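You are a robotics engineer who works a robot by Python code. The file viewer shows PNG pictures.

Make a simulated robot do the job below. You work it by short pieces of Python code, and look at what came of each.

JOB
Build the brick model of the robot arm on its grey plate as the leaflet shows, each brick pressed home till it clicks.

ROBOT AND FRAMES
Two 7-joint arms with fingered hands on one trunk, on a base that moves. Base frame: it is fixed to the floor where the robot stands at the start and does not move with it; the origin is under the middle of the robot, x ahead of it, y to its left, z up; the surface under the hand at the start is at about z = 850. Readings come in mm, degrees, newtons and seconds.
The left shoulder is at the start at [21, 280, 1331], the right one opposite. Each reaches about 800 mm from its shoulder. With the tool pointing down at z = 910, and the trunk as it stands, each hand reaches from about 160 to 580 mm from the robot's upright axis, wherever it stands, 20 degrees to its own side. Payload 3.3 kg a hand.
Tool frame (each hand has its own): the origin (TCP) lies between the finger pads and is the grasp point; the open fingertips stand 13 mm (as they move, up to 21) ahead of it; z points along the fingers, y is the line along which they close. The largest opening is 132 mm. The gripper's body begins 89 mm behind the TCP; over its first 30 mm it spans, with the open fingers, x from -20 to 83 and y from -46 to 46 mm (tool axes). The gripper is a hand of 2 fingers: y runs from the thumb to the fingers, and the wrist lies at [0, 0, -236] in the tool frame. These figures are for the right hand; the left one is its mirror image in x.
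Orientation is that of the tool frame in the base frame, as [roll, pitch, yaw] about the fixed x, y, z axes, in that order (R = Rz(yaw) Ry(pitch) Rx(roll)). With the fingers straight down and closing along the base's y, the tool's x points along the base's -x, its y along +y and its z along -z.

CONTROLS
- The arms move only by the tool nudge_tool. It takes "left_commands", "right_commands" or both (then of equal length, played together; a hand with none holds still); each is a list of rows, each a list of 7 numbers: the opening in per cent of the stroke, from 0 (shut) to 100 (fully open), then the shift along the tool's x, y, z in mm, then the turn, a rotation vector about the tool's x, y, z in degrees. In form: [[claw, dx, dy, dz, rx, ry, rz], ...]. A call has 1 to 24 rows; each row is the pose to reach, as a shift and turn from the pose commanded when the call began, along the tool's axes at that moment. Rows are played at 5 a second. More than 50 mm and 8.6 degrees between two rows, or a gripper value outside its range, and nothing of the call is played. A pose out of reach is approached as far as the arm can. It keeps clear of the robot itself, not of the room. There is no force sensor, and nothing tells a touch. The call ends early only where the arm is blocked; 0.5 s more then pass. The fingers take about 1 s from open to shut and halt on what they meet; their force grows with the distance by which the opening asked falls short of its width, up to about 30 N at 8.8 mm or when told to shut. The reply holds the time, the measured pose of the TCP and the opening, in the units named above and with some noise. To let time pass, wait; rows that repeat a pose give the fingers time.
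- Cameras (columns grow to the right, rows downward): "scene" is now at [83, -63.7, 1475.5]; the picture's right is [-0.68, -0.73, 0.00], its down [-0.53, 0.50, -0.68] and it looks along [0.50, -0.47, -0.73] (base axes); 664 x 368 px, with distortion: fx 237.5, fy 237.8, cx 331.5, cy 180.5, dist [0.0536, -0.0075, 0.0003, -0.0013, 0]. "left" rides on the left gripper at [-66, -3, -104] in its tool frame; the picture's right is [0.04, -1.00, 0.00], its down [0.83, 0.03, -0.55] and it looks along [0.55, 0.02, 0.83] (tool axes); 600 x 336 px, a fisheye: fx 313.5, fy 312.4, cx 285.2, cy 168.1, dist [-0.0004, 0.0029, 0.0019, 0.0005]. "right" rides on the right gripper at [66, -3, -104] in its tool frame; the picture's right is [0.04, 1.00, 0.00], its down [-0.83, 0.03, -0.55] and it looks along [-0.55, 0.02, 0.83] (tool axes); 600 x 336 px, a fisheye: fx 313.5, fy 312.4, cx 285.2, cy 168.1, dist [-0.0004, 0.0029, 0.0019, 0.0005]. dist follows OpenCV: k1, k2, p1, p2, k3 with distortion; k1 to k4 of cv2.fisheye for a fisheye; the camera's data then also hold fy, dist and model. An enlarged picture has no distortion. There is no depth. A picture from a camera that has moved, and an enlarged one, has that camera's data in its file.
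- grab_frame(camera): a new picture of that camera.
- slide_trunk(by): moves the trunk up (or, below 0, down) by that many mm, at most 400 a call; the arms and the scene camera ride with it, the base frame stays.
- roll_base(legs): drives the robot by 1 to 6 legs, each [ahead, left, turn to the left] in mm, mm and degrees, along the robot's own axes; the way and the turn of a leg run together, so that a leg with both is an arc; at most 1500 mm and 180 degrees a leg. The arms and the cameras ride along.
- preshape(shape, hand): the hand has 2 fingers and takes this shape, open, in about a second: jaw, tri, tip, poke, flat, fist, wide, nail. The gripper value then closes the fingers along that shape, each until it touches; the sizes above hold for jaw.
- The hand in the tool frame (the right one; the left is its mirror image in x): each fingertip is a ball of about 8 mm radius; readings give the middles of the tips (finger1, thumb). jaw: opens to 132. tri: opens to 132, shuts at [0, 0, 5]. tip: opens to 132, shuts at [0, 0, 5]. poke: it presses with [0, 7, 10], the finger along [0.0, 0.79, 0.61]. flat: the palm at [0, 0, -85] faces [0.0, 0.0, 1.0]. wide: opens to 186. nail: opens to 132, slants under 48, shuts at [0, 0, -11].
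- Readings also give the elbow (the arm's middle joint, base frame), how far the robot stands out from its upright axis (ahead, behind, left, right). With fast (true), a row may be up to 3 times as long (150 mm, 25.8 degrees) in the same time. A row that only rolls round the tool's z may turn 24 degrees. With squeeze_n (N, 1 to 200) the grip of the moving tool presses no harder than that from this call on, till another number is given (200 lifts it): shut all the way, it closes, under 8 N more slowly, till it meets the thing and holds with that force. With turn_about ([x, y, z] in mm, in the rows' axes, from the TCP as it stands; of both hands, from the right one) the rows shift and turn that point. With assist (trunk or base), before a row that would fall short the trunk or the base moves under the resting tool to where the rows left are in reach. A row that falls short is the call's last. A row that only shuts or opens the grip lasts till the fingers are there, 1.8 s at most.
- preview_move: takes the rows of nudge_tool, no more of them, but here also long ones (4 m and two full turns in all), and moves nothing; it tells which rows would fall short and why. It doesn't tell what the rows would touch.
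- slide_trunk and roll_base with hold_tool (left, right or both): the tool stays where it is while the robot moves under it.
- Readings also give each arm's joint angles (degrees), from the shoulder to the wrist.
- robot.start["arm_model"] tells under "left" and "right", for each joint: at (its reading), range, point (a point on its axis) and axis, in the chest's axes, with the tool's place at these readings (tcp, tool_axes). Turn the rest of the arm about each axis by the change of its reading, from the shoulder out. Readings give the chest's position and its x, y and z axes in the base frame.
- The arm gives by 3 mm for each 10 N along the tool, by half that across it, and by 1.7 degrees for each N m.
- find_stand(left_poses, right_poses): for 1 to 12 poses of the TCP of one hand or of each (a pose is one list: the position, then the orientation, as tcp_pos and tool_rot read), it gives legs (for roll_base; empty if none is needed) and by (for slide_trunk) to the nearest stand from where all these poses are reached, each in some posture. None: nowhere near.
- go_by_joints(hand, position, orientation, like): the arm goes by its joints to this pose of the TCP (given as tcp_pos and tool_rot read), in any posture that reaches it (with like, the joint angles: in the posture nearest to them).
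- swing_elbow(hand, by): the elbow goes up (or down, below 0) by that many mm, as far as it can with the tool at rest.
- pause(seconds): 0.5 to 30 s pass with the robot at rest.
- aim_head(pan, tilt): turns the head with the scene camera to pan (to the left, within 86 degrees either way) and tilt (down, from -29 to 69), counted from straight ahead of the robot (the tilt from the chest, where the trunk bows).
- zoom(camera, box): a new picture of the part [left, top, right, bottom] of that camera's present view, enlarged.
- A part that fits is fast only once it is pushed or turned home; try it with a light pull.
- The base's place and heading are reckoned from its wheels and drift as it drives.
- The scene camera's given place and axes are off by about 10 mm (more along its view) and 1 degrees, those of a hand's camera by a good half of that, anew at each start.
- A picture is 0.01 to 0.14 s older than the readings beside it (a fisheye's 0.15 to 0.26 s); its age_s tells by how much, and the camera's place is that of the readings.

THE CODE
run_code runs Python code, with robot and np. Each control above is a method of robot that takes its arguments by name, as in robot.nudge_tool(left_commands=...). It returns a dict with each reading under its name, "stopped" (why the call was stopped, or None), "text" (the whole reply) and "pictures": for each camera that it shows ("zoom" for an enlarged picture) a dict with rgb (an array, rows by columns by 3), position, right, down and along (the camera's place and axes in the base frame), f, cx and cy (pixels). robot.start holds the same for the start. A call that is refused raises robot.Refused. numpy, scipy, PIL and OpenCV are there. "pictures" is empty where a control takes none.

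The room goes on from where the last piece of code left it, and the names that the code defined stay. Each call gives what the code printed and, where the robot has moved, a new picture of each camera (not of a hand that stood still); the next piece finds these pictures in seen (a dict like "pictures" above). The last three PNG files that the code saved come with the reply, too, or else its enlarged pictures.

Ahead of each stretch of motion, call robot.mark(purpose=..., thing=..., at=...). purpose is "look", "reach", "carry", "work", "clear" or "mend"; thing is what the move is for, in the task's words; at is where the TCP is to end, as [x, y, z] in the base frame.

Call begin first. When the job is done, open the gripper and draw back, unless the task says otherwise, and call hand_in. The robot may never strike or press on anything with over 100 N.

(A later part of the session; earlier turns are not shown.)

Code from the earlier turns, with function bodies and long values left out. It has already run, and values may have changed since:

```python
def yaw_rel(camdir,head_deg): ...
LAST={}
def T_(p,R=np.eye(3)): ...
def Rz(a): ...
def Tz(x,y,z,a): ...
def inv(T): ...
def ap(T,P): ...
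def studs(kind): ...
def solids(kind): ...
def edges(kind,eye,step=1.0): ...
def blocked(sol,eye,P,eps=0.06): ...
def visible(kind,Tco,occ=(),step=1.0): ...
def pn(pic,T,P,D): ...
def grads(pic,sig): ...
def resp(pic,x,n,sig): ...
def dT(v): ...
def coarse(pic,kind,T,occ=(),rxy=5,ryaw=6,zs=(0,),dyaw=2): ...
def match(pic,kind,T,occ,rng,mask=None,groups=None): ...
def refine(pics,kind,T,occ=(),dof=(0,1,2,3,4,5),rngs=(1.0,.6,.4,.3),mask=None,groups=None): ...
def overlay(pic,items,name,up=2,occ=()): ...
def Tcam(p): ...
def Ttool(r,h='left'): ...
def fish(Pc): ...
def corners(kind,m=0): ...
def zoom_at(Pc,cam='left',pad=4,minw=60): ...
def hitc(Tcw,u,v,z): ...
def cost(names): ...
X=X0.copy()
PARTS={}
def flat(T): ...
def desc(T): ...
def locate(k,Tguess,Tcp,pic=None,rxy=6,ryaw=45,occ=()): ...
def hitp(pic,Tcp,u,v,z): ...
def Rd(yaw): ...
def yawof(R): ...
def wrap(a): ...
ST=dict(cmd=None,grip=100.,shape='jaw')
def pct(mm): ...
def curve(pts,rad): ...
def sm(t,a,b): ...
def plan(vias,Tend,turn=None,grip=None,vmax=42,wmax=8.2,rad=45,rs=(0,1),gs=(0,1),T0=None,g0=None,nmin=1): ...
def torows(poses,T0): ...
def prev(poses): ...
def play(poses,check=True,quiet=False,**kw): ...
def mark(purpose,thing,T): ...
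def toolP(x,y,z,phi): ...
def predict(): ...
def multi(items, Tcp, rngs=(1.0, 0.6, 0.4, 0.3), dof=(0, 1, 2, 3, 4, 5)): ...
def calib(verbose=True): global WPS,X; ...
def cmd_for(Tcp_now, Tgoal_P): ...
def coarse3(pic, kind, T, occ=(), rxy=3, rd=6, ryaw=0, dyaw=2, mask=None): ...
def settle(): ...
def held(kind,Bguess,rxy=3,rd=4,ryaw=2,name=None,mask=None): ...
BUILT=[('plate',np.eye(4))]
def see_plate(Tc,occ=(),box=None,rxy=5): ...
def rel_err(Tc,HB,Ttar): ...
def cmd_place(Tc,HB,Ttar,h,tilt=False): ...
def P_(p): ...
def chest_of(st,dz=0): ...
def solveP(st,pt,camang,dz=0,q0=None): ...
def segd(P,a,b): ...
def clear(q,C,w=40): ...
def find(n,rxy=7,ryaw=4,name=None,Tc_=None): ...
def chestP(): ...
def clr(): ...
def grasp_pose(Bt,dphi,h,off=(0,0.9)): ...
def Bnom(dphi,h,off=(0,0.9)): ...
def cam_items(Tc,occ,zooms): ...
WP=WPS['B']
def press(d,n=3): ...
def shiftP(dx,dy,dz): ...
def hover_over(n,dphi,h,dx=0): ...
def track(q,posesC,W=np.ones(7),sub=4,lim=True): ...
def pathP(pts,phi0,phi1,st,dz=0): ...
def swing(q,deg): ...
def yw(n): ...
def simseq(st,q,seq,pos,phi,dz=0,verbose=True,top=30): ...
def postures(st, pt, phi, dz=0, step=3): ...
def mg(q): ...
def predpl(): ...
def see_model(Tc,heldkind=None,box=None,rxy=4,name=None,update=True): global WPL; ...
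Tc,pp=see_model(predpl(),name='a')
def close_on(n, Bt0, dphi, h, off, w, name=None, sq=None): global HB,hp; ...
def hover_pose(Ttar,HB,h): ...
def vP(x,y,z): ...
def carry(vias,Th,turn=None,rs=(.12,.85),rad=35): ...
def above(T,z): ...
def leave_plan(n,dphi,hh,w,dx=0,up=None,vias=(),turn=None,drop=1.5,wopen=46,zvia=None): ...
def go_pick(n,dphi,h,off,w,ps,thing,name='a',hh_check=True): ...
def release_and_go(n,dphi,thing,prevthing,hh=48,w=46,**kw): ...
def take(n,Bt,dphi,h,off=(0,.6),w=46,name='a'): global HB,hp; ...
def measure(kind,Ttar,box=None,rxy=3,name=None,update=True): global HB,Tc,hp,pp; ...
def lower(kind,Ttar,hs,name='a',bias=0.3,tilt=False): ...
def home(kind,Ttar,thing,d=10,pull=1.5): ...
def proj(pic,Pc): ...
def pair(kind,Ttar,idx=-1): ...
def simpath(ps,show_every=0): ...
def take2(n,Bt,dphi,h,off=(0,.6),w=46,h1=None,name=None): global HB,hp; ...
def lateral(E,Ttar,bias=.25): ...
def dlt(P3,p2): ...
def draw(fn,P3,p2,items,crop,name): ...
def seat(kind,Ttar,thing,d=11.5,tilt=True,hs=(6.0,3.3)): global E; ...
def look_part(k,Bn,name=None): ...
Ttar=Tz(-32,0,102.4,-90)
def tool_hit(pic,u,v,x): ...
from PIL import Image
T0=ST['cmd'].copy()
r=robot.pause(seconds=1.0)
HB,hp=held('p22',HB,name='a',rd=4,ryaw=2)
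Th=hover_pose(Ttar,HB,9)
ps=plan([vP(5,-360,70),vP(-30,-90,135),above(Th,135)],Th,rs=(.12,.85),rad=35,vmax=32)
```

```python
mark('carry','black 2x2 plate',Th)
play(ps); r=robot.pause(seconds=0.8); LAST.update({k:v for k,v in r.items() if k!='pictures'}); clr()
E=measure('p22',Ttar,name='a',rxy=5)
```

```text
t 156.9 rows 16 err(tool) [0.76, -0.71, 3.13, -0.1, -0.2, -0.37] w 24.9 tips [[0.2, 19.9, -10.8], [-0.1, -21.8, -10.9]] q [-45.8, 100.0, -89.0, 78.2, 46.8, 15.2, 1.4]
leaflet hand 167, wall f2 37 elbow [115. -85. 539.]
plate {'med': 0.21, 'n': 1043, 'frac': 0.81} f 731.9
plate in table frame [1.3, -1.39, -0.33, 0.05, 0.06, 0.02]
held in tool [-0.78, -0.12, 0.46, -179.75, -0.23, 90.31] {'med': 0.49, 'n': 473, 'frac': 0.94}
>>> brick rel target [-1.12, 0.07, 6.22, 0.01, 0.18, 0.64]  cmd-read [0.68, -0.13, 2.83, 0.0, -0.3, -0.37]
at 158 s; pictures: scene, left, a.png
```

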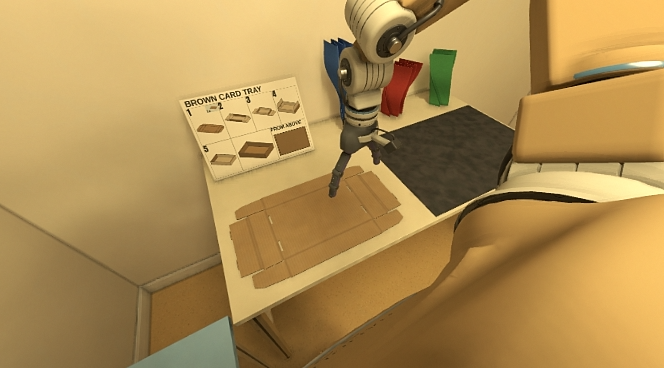

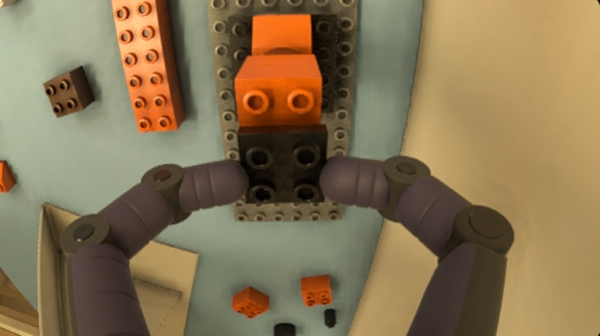

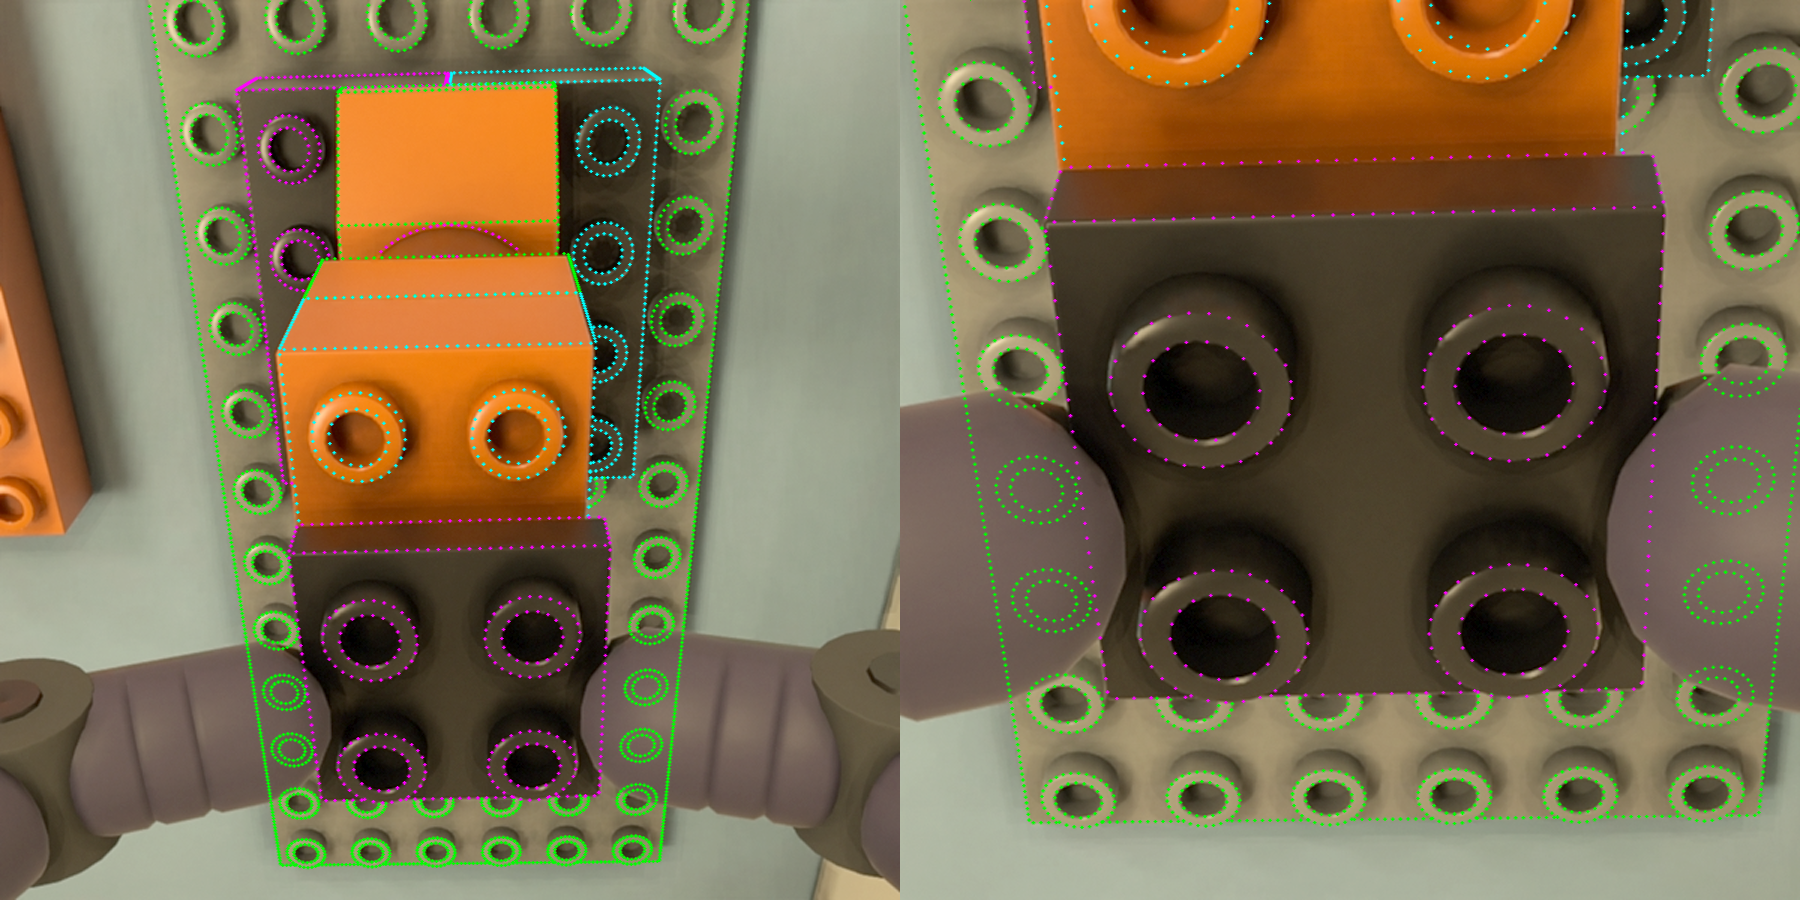

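```python
def top_fit(idx=-1,heldkind=None,name=None):
    # refine the pose of a built brick directly, returns its deviation from nominal
    k,T0=BUILT[idx]; T=Tc@T0; pic=zoom_at(ap(T,corners(k,4)))
    occ=[(heldkind,inv(X)@HB)] if heldkind else []
    T2,info=refine(pic,k,T,occ,dof=(0,1,2,5)); print('top brick dev',desc(inv(T)@T2),info)
    if name: overlay(pic,[(k,T2)]+occ,name)
    return T2
_=top_fit(-1,'p22')
E=lower('p22',Ttar,[5.5,3.3],bias=.3,name='a',tilt=False); print('lateral',lateral(E,Ttar))
```

```text
top brick dev [0.17, -0.22, 0.31, -0.0, 0.0, 0.31] {'med': 0.49, 'n': 325, 'frac': 0.98}
t 158.5 rows 2 err(tool) [1.24, -0.18, 1.71, -0.1, -0.4, -0.21] w 24.9 tips [[0.2, 19.9, -10.8], [-0.1, -21.8, -10.9]] q [-45.8, 99.9, -88.2, 78.2, 46.0, 15.2, 0.3]
plate {'med': 0.22, 'n': 1039, 'frac': 0.81} f 725.9
plate in table frame [0.55, -1.58, 0.45, 0.08, 0.12, -0.03]
held in tool [-0.77, -0.24, 0.71, -179.72, 0.94, 90.34] {'med': 0.49, 'n': 463, 'frac': 0.92}
>>> brick rel target [0.17, 1.23, 3.75, -0.0, -1.12, -0.15]  cmd-read [0.93, 0.38, 1.31, -0.1, -0.4, -0.21]
lateral 0.9933341578261919
at 159 s; pictures: scene, a.png
```

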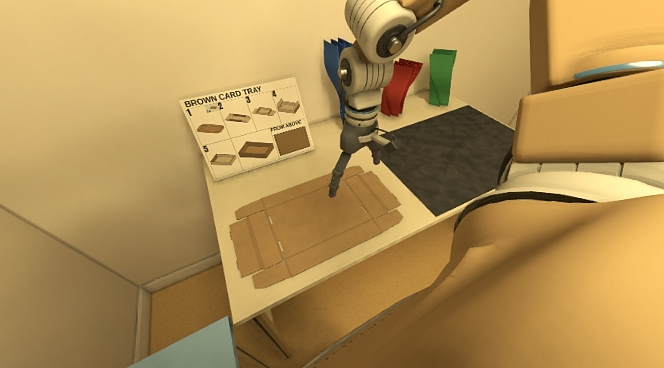

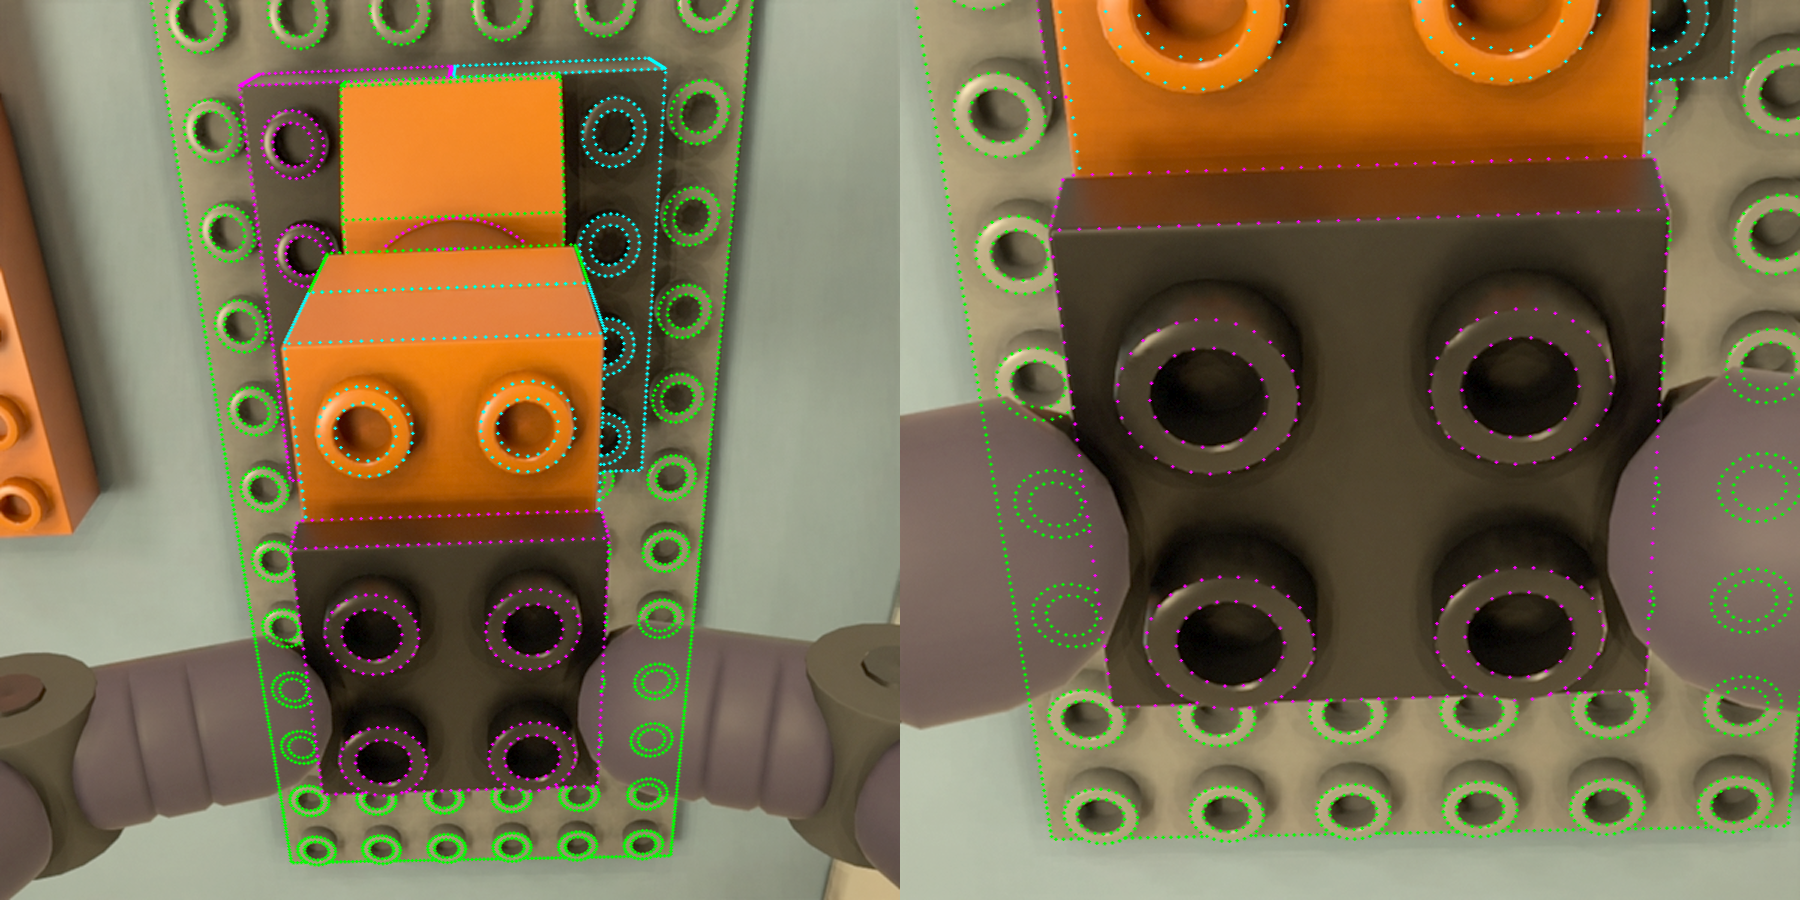

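```python
E=lower('p22',Ttar,[4.0,2.9],bias=.1,name='a',tilt=False); print('lateral',lateral(E,Ttar)); _=top_fit(-1,'p22')
```

```text
t 159.8 rows 2 err(tool) [0.02, 0.89, 0.96, -0.1, -0.4, -0.06] w 24.2 tips [[-0.7, 18.6, -11.4], [-0.1, -21.8, -10.9]] q [-45.9, 99.7, -88.7, 78.1, 46.4, 15.1, 0.4]
plate {'med': 0.22, 'n': 1090, 'frac': 0.81} f 722.4
plate in table frame [0.46, -1.75, -0.45, 0.07, 0.11, -0.02]
held in tool [-0.73, -0.34, 0.81, -179.03, 1.42, 90.36] {'med': 0.49, 'n': 468, 'frac': 0.93}
>>> brick rel target [-0.11, -0.61, 3.86, 0.69, -1.59, -0.17]  cmd-read [0.09, 0.53, 1.16, -0.1, -0.4, -0.06]
lateral 0.8699772404997473
top brick dev [0.16, -0.15, 0.36, -0.0, 0.0, 0.29] {'med': 0.5, 'n': 317, 'frac': 0.97}
at 160 s; pictures: scene, a.png
```

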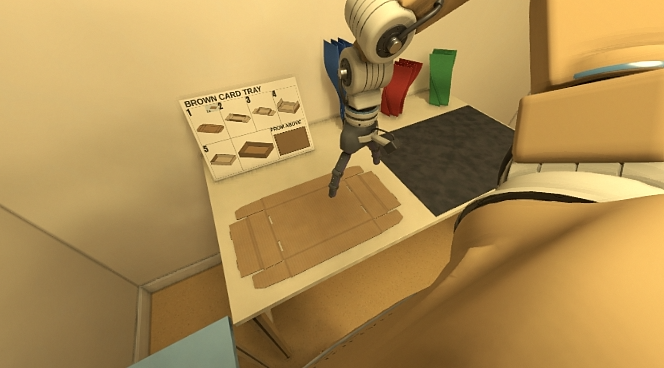

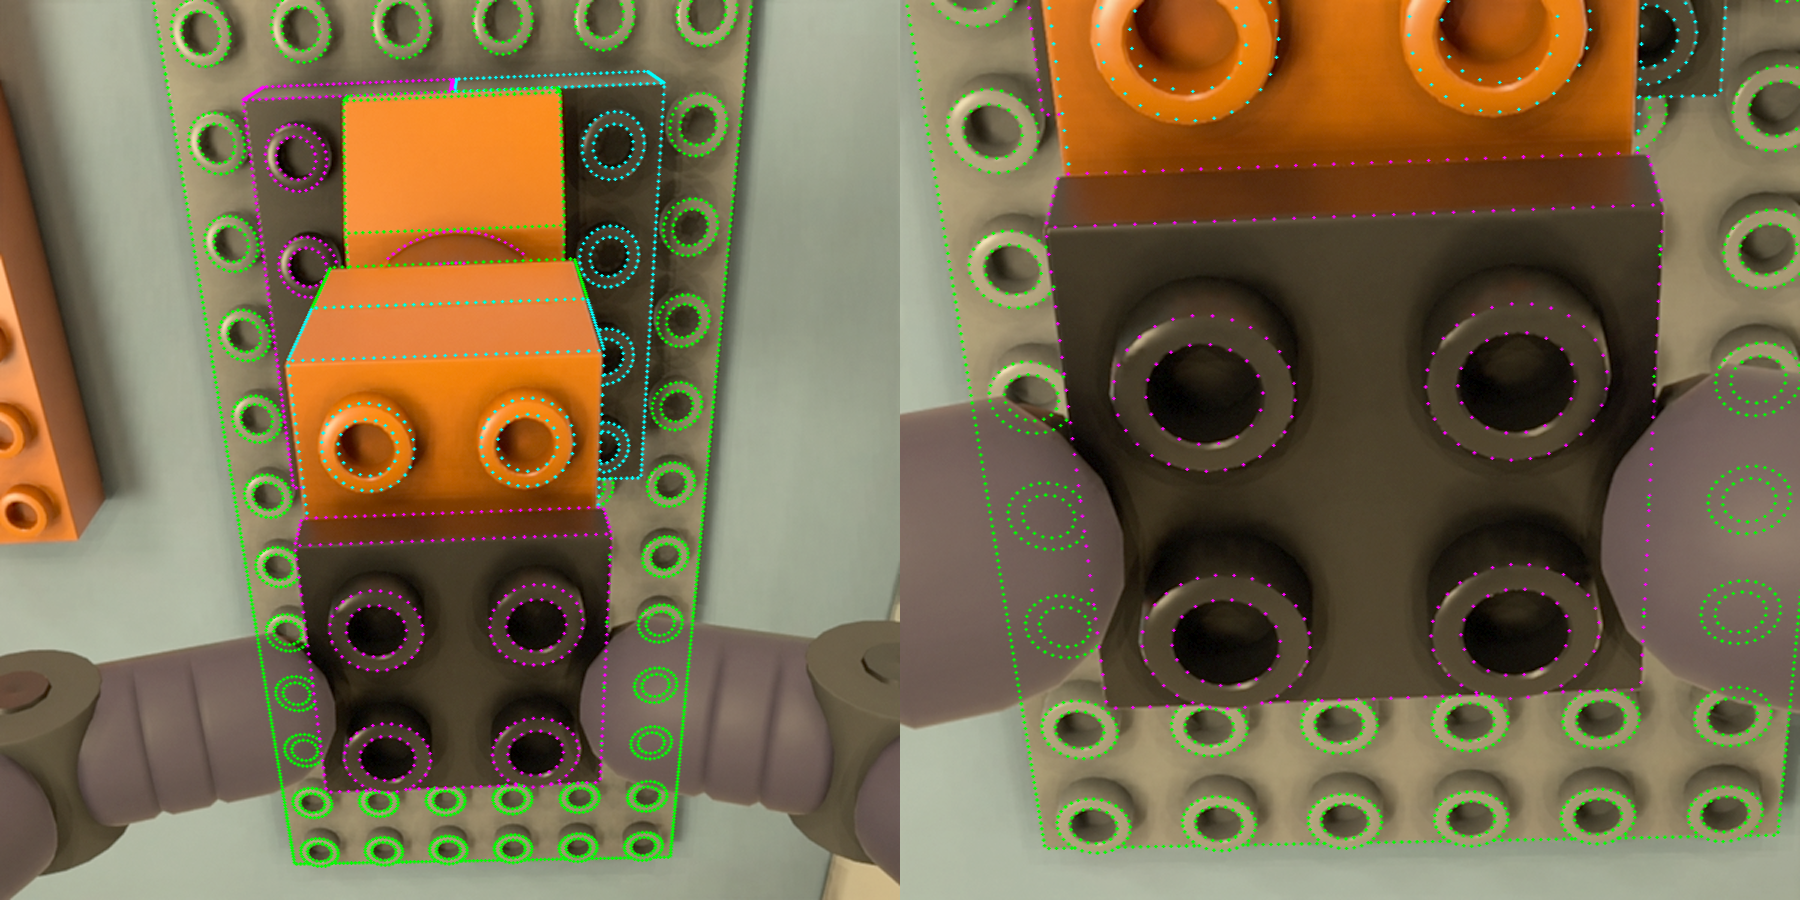

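```python
mark('work','black 2x2 plate',hover_pose(Ttar,HB,0))
play([(0,shiftP(.5,-.2,-1.0)),(0,shiftP(.5,-.2,-3.0))],check=False); settle()
E=measure('p22',Ttar,name='a'); print(LAST['left_fingertips'])
```

```text
t 160.9 rows 2 err(tool) [-1.24, -0.08, -1.14, 0.1, -0.4, -0.06] w 25.0 tips [[-0.2, 20.2, -11.5], [-0.1, -21.8, -10.9]] q [-45.8, 99.5, -88.4, 77.7, 46.0, 15.2, 0.4]
plate {'med': 0.22, 'n': 1112, 'frac': 0.82} f 715.9
plate in table frame [-0.25, -1.45, -0.4, 0.19, 0.05, 0.0]
held in tool [-0.75, -0.02, 0.29, -179.25, -0.13, 90.34] {'med': 0.48, 'n': 468, 'frac': 0.93}
>>> brick rel target [-0.17, -0.53, 3.57, 0.4, 0.04, -0.18]  cmd-read [-1.14, -0.12, -1.04, 0.1, -0.4, -0.06]
[[-0.2, 20.2, -11.5], [-0.1, -21.8, -10.9]]
at 161 s; pictures: scene, a.png
```

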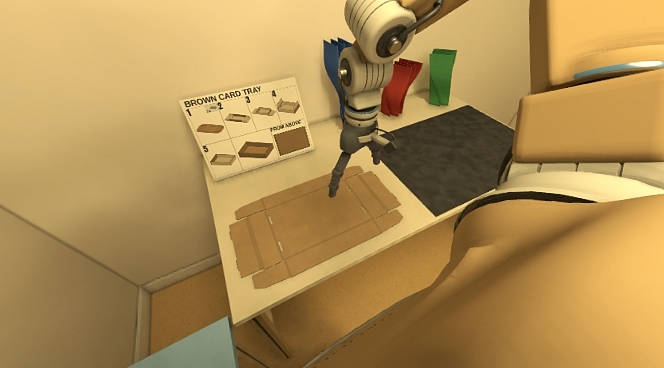

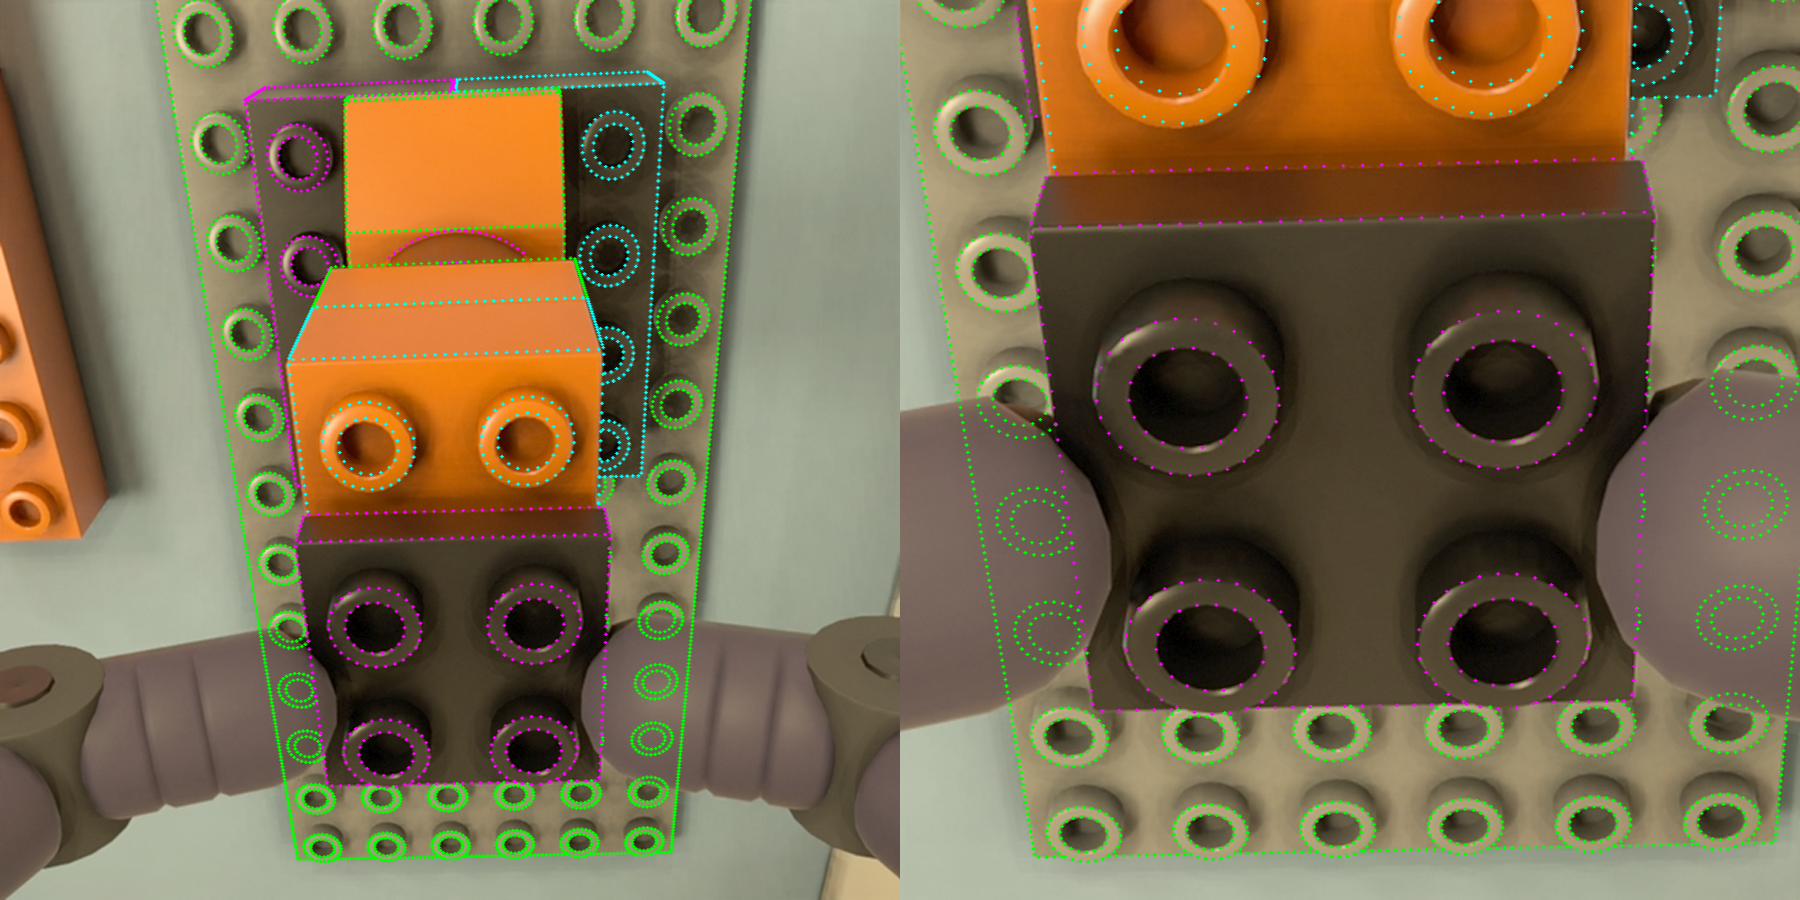

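```python
play([(0,shiftP(.2,0,-2.5)),(0,shiftP(.2,0,-5)),(0,shiftP(.2,0,-8))],check=False,squeeze_n=14); settle()
E=measure('p22',Ttar,name='a'); print(LAST['left_fingertips']); _=top_fit(-1,'p22')
```

```text
t 162.3 rows 3 err(tool) [-0.21, -1.03, -7.74, 0.1, -0.6, 0.04] w 27.3 tips [[0.8, 19.8, -12.1], [-0.3, -21.9, -13.0]] q [-45.5, 99.1, -87.7, 77.1, 44.9, 15.4, 0.2]
plate {'med': 0.23, 'n': 1108, 'frac': 0.81} f 714.8
plate in table frame [0.38, -0.88, 0.47, 0.06, 0.04, -0.01]
held in tool [-0.83, 0.0, -1.85, -179.47, 0.02, 90.33] {'med': 0.52, 'n': 472, 'frac': 0.94}
>>> brick rel target [-0.11, -0.13, 3.44, -0.03, 0.12, -0.25]  cmd-read [-0.26, -0.9, -7.64, 0.2, -0.6, 0.04]
[[0.8, 19.8, -12.1], [-0.3, -21.9, -13.0]]
top brick dev [0.56, -0.26, 0.53, -0.0, 0.0, -0.03] {'med': 0.38, 'n': 314, 'frac': 0.96}
at 163 s; pictures: scene, a.png
```

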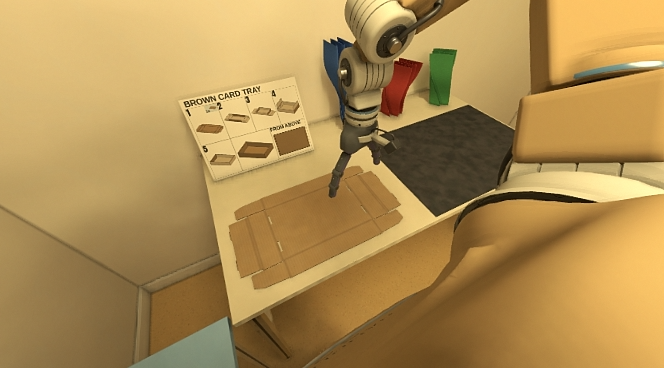

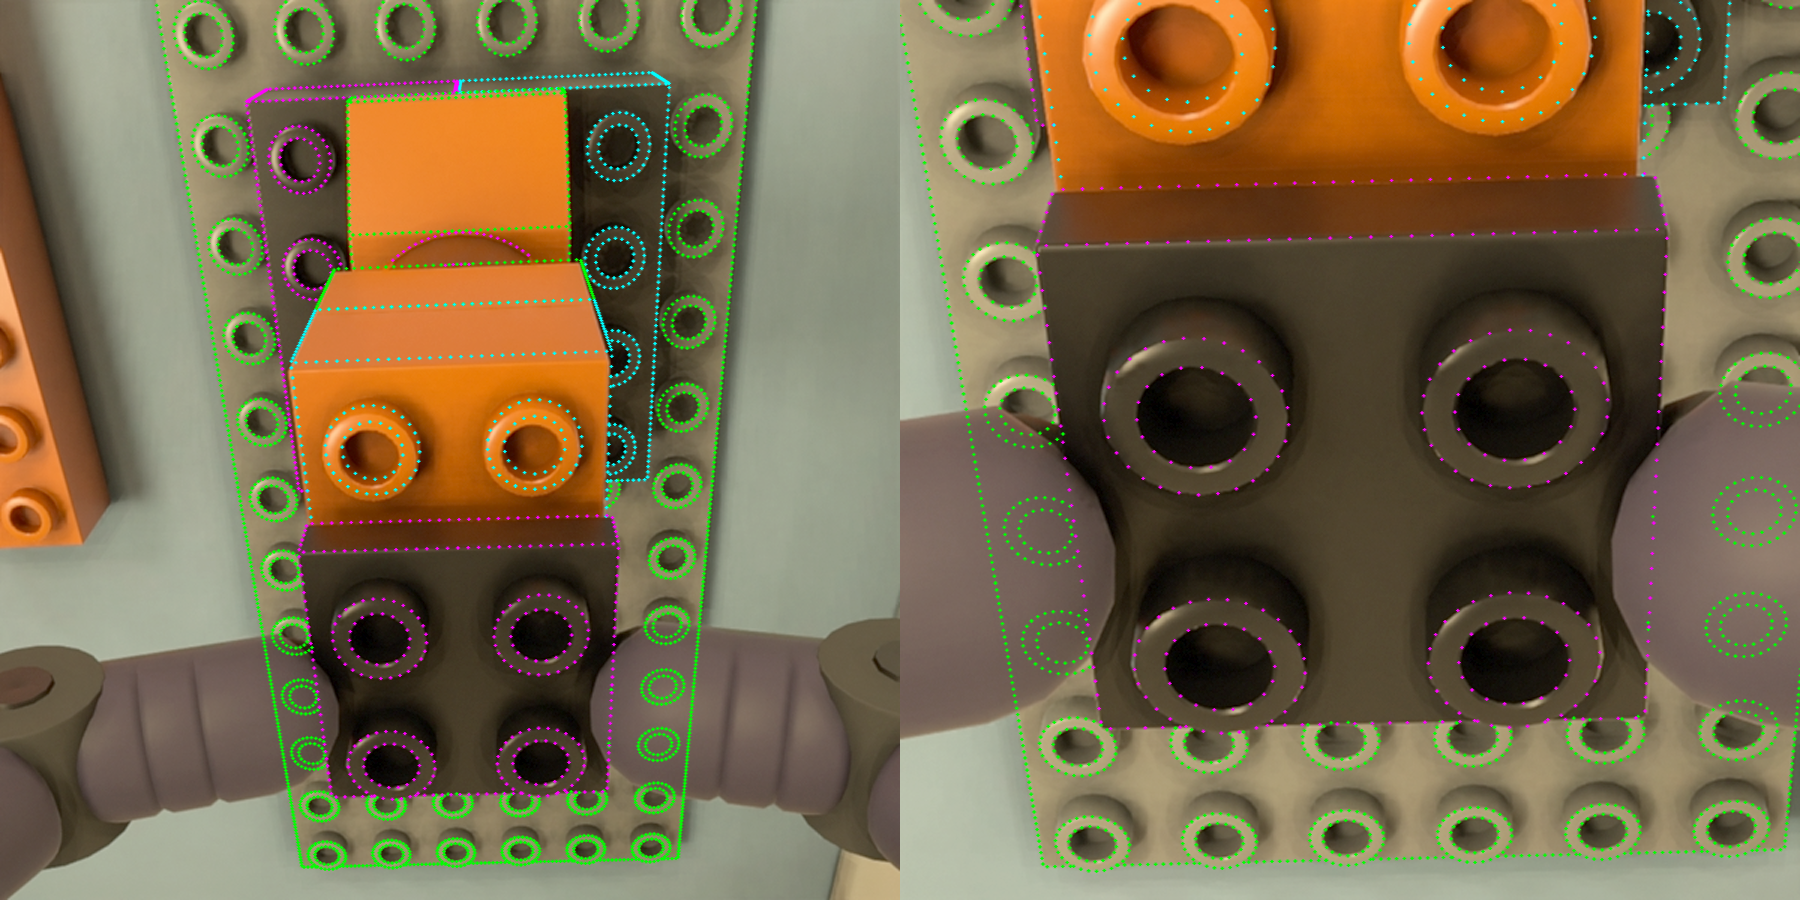

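```python
def rel_top(idx,heldkind,Ttar):
    T2=top_fit(idx,heldkind); Tb=T2@inv(BUILT[idx][1])     # plate frame as implied by this brick
    B=inv(Tb)@inv(X)@HB; d=B[:3,3]-Ttar[:3,3]; print('held rel. to seat (P axes)',d.round(2),'rot',desc(inv(Ttar)@B)[3:]); return d
d=rel_top(-1,'p22',Ttar)
play([(0,shiftP(0,0,5)),(0,shiftP(0.2,0,9)),(0,shiftP(.8,-.3,9))],check=False,squeeze_n=6); settle()
E=measure('p22',Ttar,name='a'); print(LAST['left_fingertips']); d=rel_top(-1,'p22',Ttar)
```

```text
top brick dev [0.57, -0.26, 0.53, 0.0, 0.0, -0.03] {'med': 0.38, 'n': 316, 'frac': 0.97}
held rel. to seat (P axes) [-0.7   0.37  2.91] rot [-0.03, 0.12, -0.22]
t 164.5 rows 3 err(tool) [-0.13, -1.06, 0.16, -0.1, -0.3, -0.06] w 25.2 tips [[-0.1, 20.1, -10.7], [-0.4, -22.5, -12.6]] q [-45.6, 99.8, -88.3, 78.3, 45.8, 15.1, 0.2]
plate {'med': 0.2, 'n': 1001, 'frac': 0.81} f 721.6
plate in table frame [0.2, -0.44, -0.07, 0.08, 0.02, -0.07]
held in tool [-0.84, 0.06, 0.17, -179.98, -0.05, 90.38] {'med': 0.51, 'n': 464, 'frac': 0.92}
>>> brick rel target [0.55, 0.68, 3.47, -0.26, -0.13, -0.15]  cmd-read [-0.45, -1.03, -0.14, -0.1, -0.3, -0.06]
[[-0.1, 20.1, -10.7], [-0.4, -22.5, -12.6]]
top brick dev [0.46, -0.24, 0.36, -0.0, 0.0, 0.07] {'med': 0.42, 'n': 316, 'frac': 0.96}
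held rel. to seat (P axes) [ 0.23 -0.32  3.11] rot [-0.26, -0.13, -0.22]
at 165 s; pictures: scene, a.png
```

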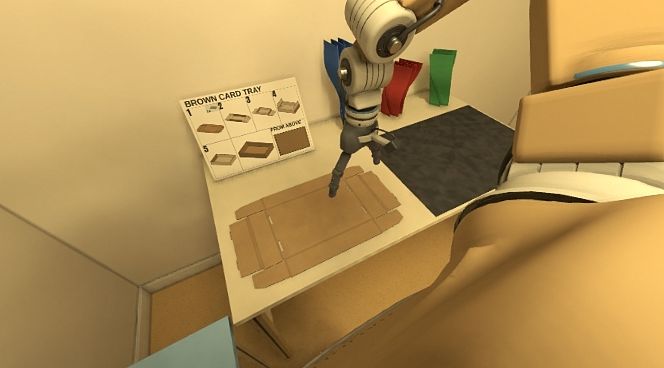

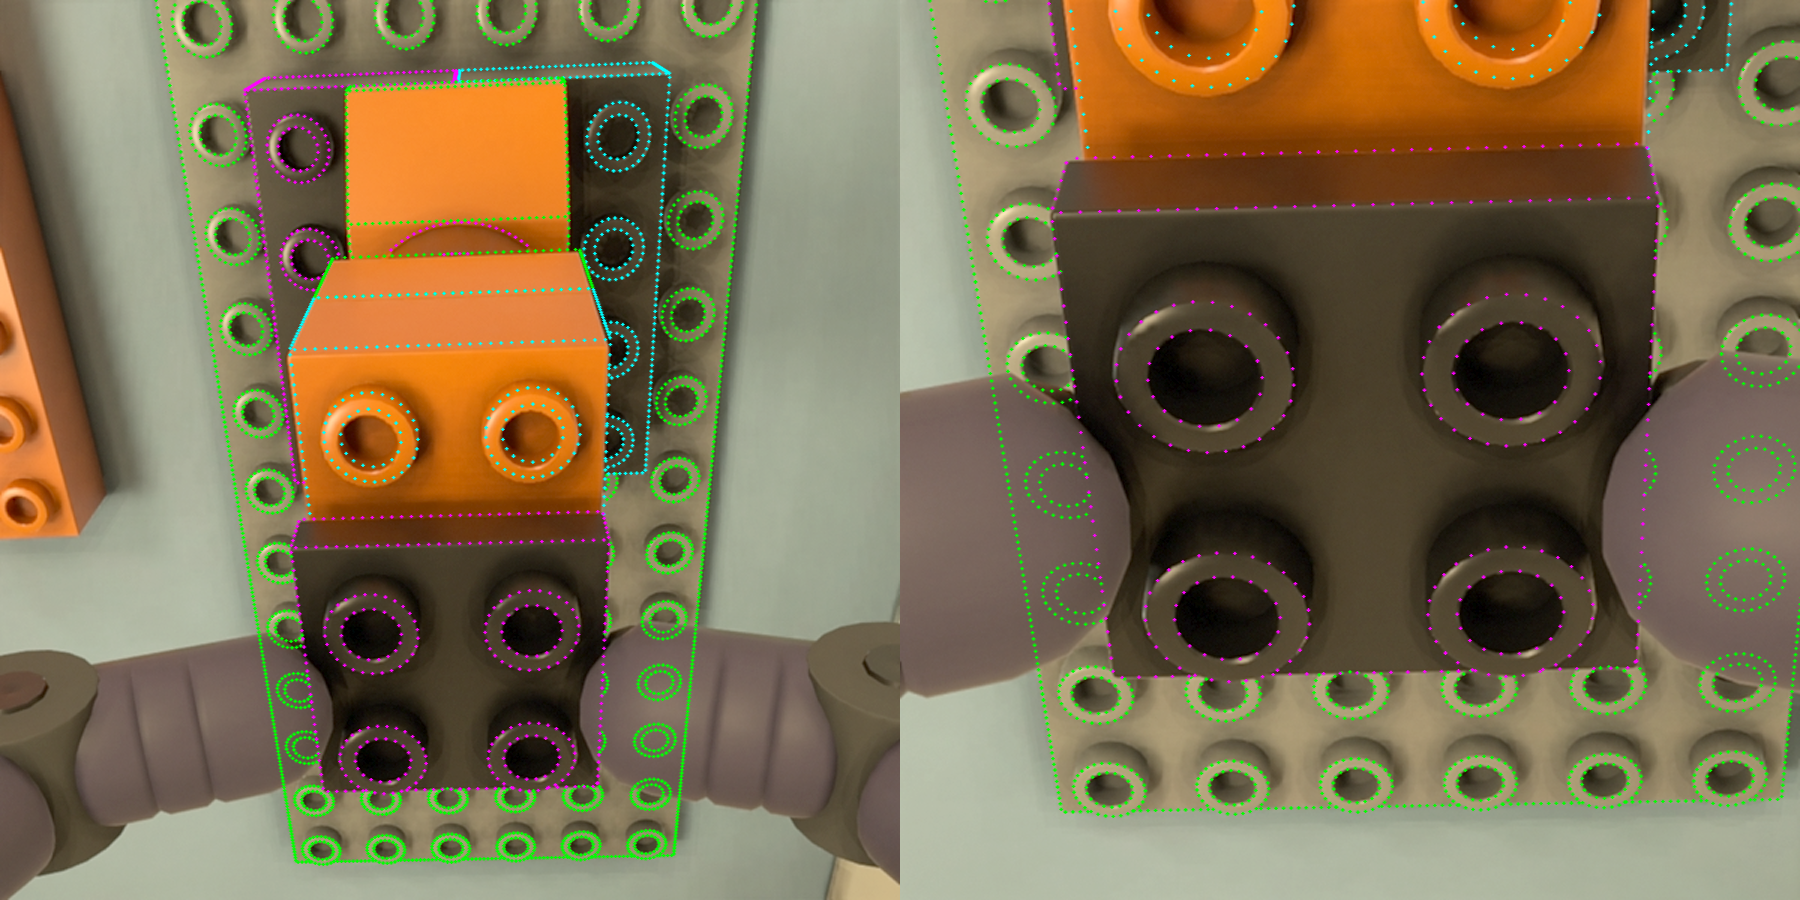

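```python
play([(0,shiftP(0,.2,-2.5)),(0,shiftP(-.1,.2,-6)),(0,shiftP(-.1,.2,-10))],check=False,squeeze_n=14); settle()
E=measure('p22',Ttar,name='a'); print(LAST['left_fingertips']); d=rel_top(-1,'p22',Ttar)
```

```text
t 165.8 rows 3 err(tool) [1.13, 0.6, -5.24, 0.0, -0.5, 0.14] w 25.9 tips [[0.5, 20.4, -11.9], [-0.4, -22.5, -12.6]] q [-45.3, 98.9, -87.4, 77.4, 44.5, 15.3, -0.2]
plate {'med': 0.22, 'n': 1070, 'frac': 0.82} f 712.8
plate in table frame [1.33, -2.27, -0.13, 0.02, 0.06, -0.18]
held in tool [-0.96, 0.04, -0.84, -179.97, 0.01, 90.32] {'med': 0.42, 'n': 423, 'frac': 0.93}
>>> brick rel target [0.33, 0.76, -0.47, -0.41, 0.06, -0.18]  cmd-read [1.04, 0.64, -5.14, 0.1, -0.5, 0.14]
[[0.5, 20.4, -11.9], [-0.4, -22.5, -12.6]]
top brick dev [0.47, -0.19, 0.4, 0.0, 0.0, 0.04] {'med': 0.4, 'n': 312, 'frac': 0.96}
held rel. to seat (P axes) [ 0.29 -0.15 -0.87] rot [-0.41, 0.06, -0.22]
at 166 s; pictures: scene, left, a.png
```

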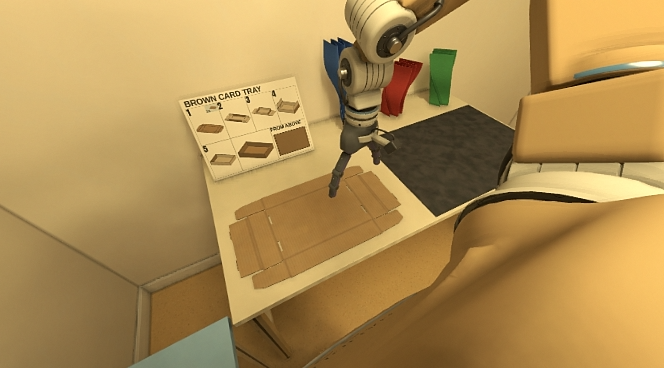

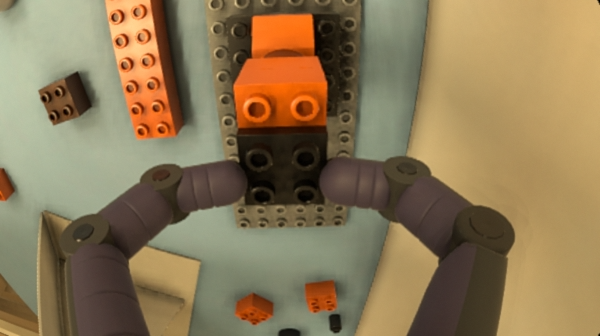

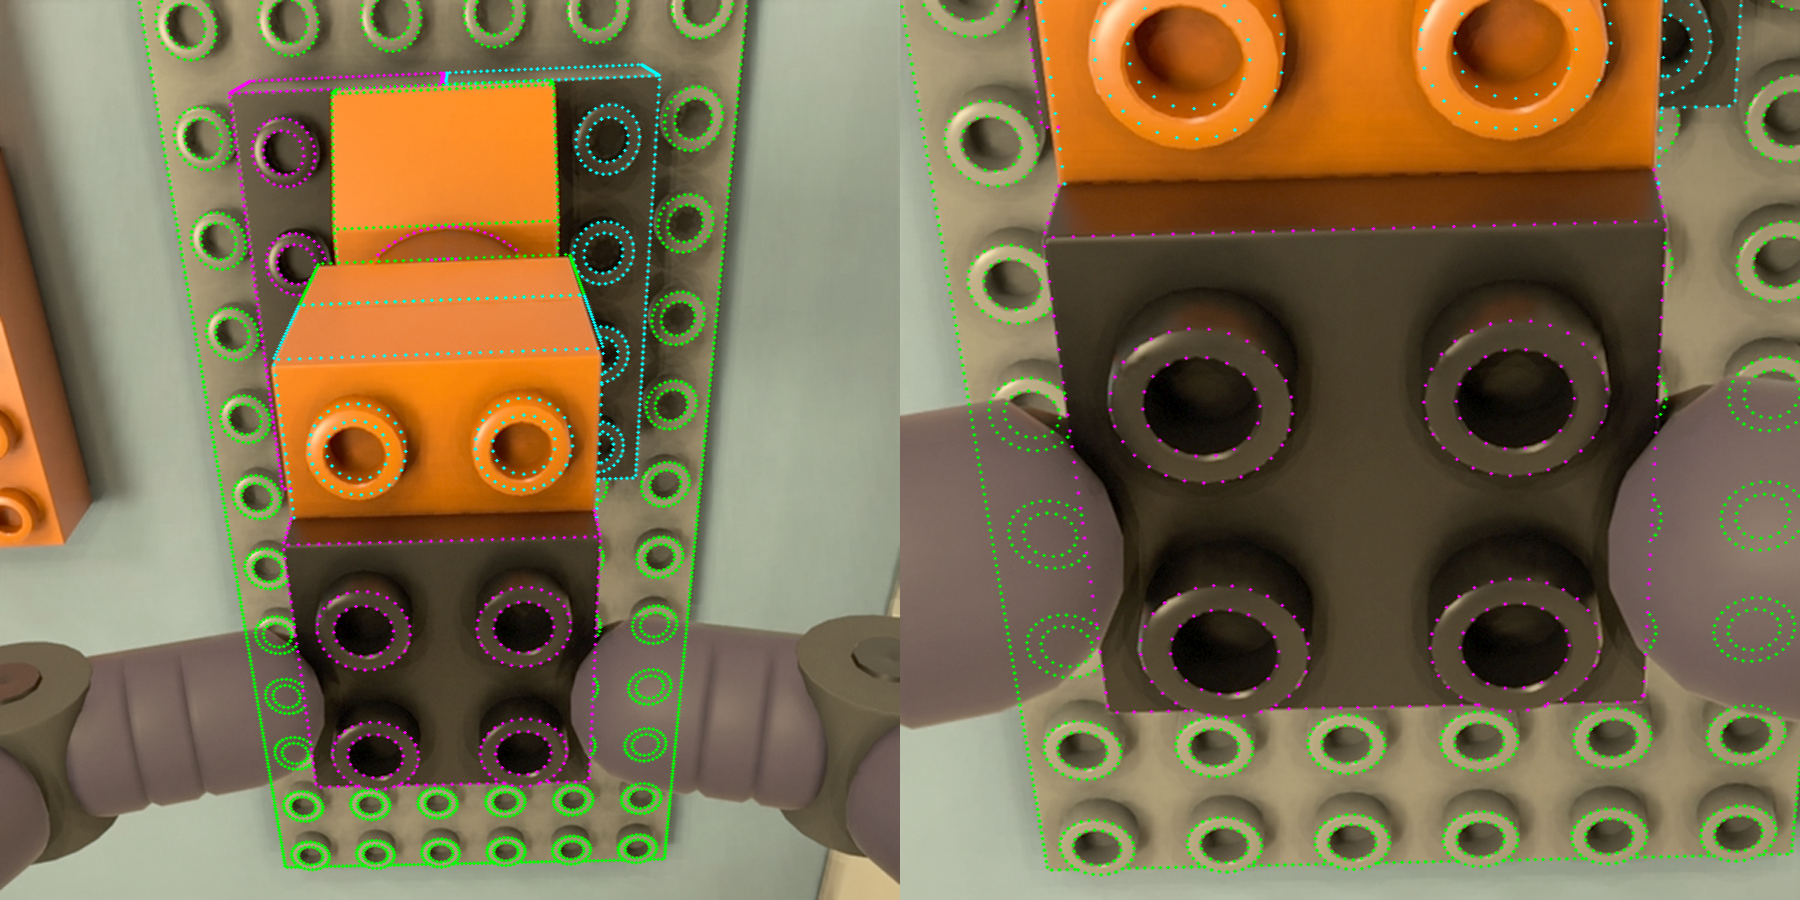

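```python
play([(0,shiftP(0,0,4)),(0,shiftP(0,0,8.0))],check=False,squeeze_n=6); settle()
E=measure('p22',Ttar,name=None,update=False); print(LAST['left_fingertips']); d=rel_top(-1,'p22',Ttar)
for i in range(1,len(BUILT)):
    k,T0=BUILT[i]; T=Tc@T0; pic=zoom_at(ap(T,corners(k,4)))
    occ=[('p22',inv(X)@HB)]+[(k2,Tc@T2) for j,(k2,T2) in enumerate(BUILT) if j>0 and j!=i]
    try:
        T2,info=refine(pic,k,T,occ,dof=(0,1)); print(i,k,(ap(inv(Tc),T2[:3,3])-T0[:3,3]).round(2),info)
    except Exception as e: print(i,k,e)
p=robot.zoom(camera='left',box=[225,5,345,135])['pictures']['zoom']; Image.fromarray(p['rgb']).save('a.png')
```

```text
t 167.2 rows 2 err(tool) [0.84, -1.88, 1.36, 0.0, -0.3, -0.06] w 24.2 tips [[-0.3, 20.5, -10.5], [-0.1, -22.0, -11.2]] q [-45.4, 99.4, -87.9, 77.8, 45.2, 15.3, 0.1]
plate {'med': 0.22, 'n': 1039, 'frac': 0.81} f 713.2
plate in table frame [0.85, -0.07, 0.15, -0.17, 0.23, -0.02]
held in tool [-1.01, 0.05, 0.35, 179.73, 0.13, 90.36] {'med': 0.37, 'n': 420, 'frac': 0.92}
>>> brick rel target [0.37, 0.71, -0.34, -0.34, 0.03, -0.17]  cmd-read [0.88, -1.79, 1.16, 0.0, -0.3, -0.06]
[[-0.3, 20.5, -10.5], [-0.1, -22.0, -11.2]]
top brick dev [0.47, -0.26, 0.35, -0.0, 0.0, 0.04] {'med': 0.43, 'n': 313, 'frac': 0.96}
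held rel. to seat (P axes) [ 0.24 -0.12 -0.7 ] rot [-0.34, 0.03, -0.21]
1 b24 [0.15 0.05 0.  ] {'med': 0.43, 'n': 413, 'frac': 0.98}
2 b24 [0.13 0.04 0.  ] {'med': 0.68, 'n': 324, 'frac': 0.95}
3 slope [ 0.15 -0.    0.  ] {'med': 0.61, 'n': 219, 'frac': 0.99}
4 slope need at least one array to concatenate
5 round [ 0.36 -0.4   0.  ] {'med': 0.6, 'n': 28, 'frac': 1.0}
6 b22 [ 0.35 -0.17  0.  ] {'med': 0.17, 'n': 98, 'frac': 1.0}
7 b23 [ 0.57 -0.29  0.  ] {'med': 0.57, 'n': 312, 'frac': 0.96}
at 168 s; pictures: scene, a.png
```

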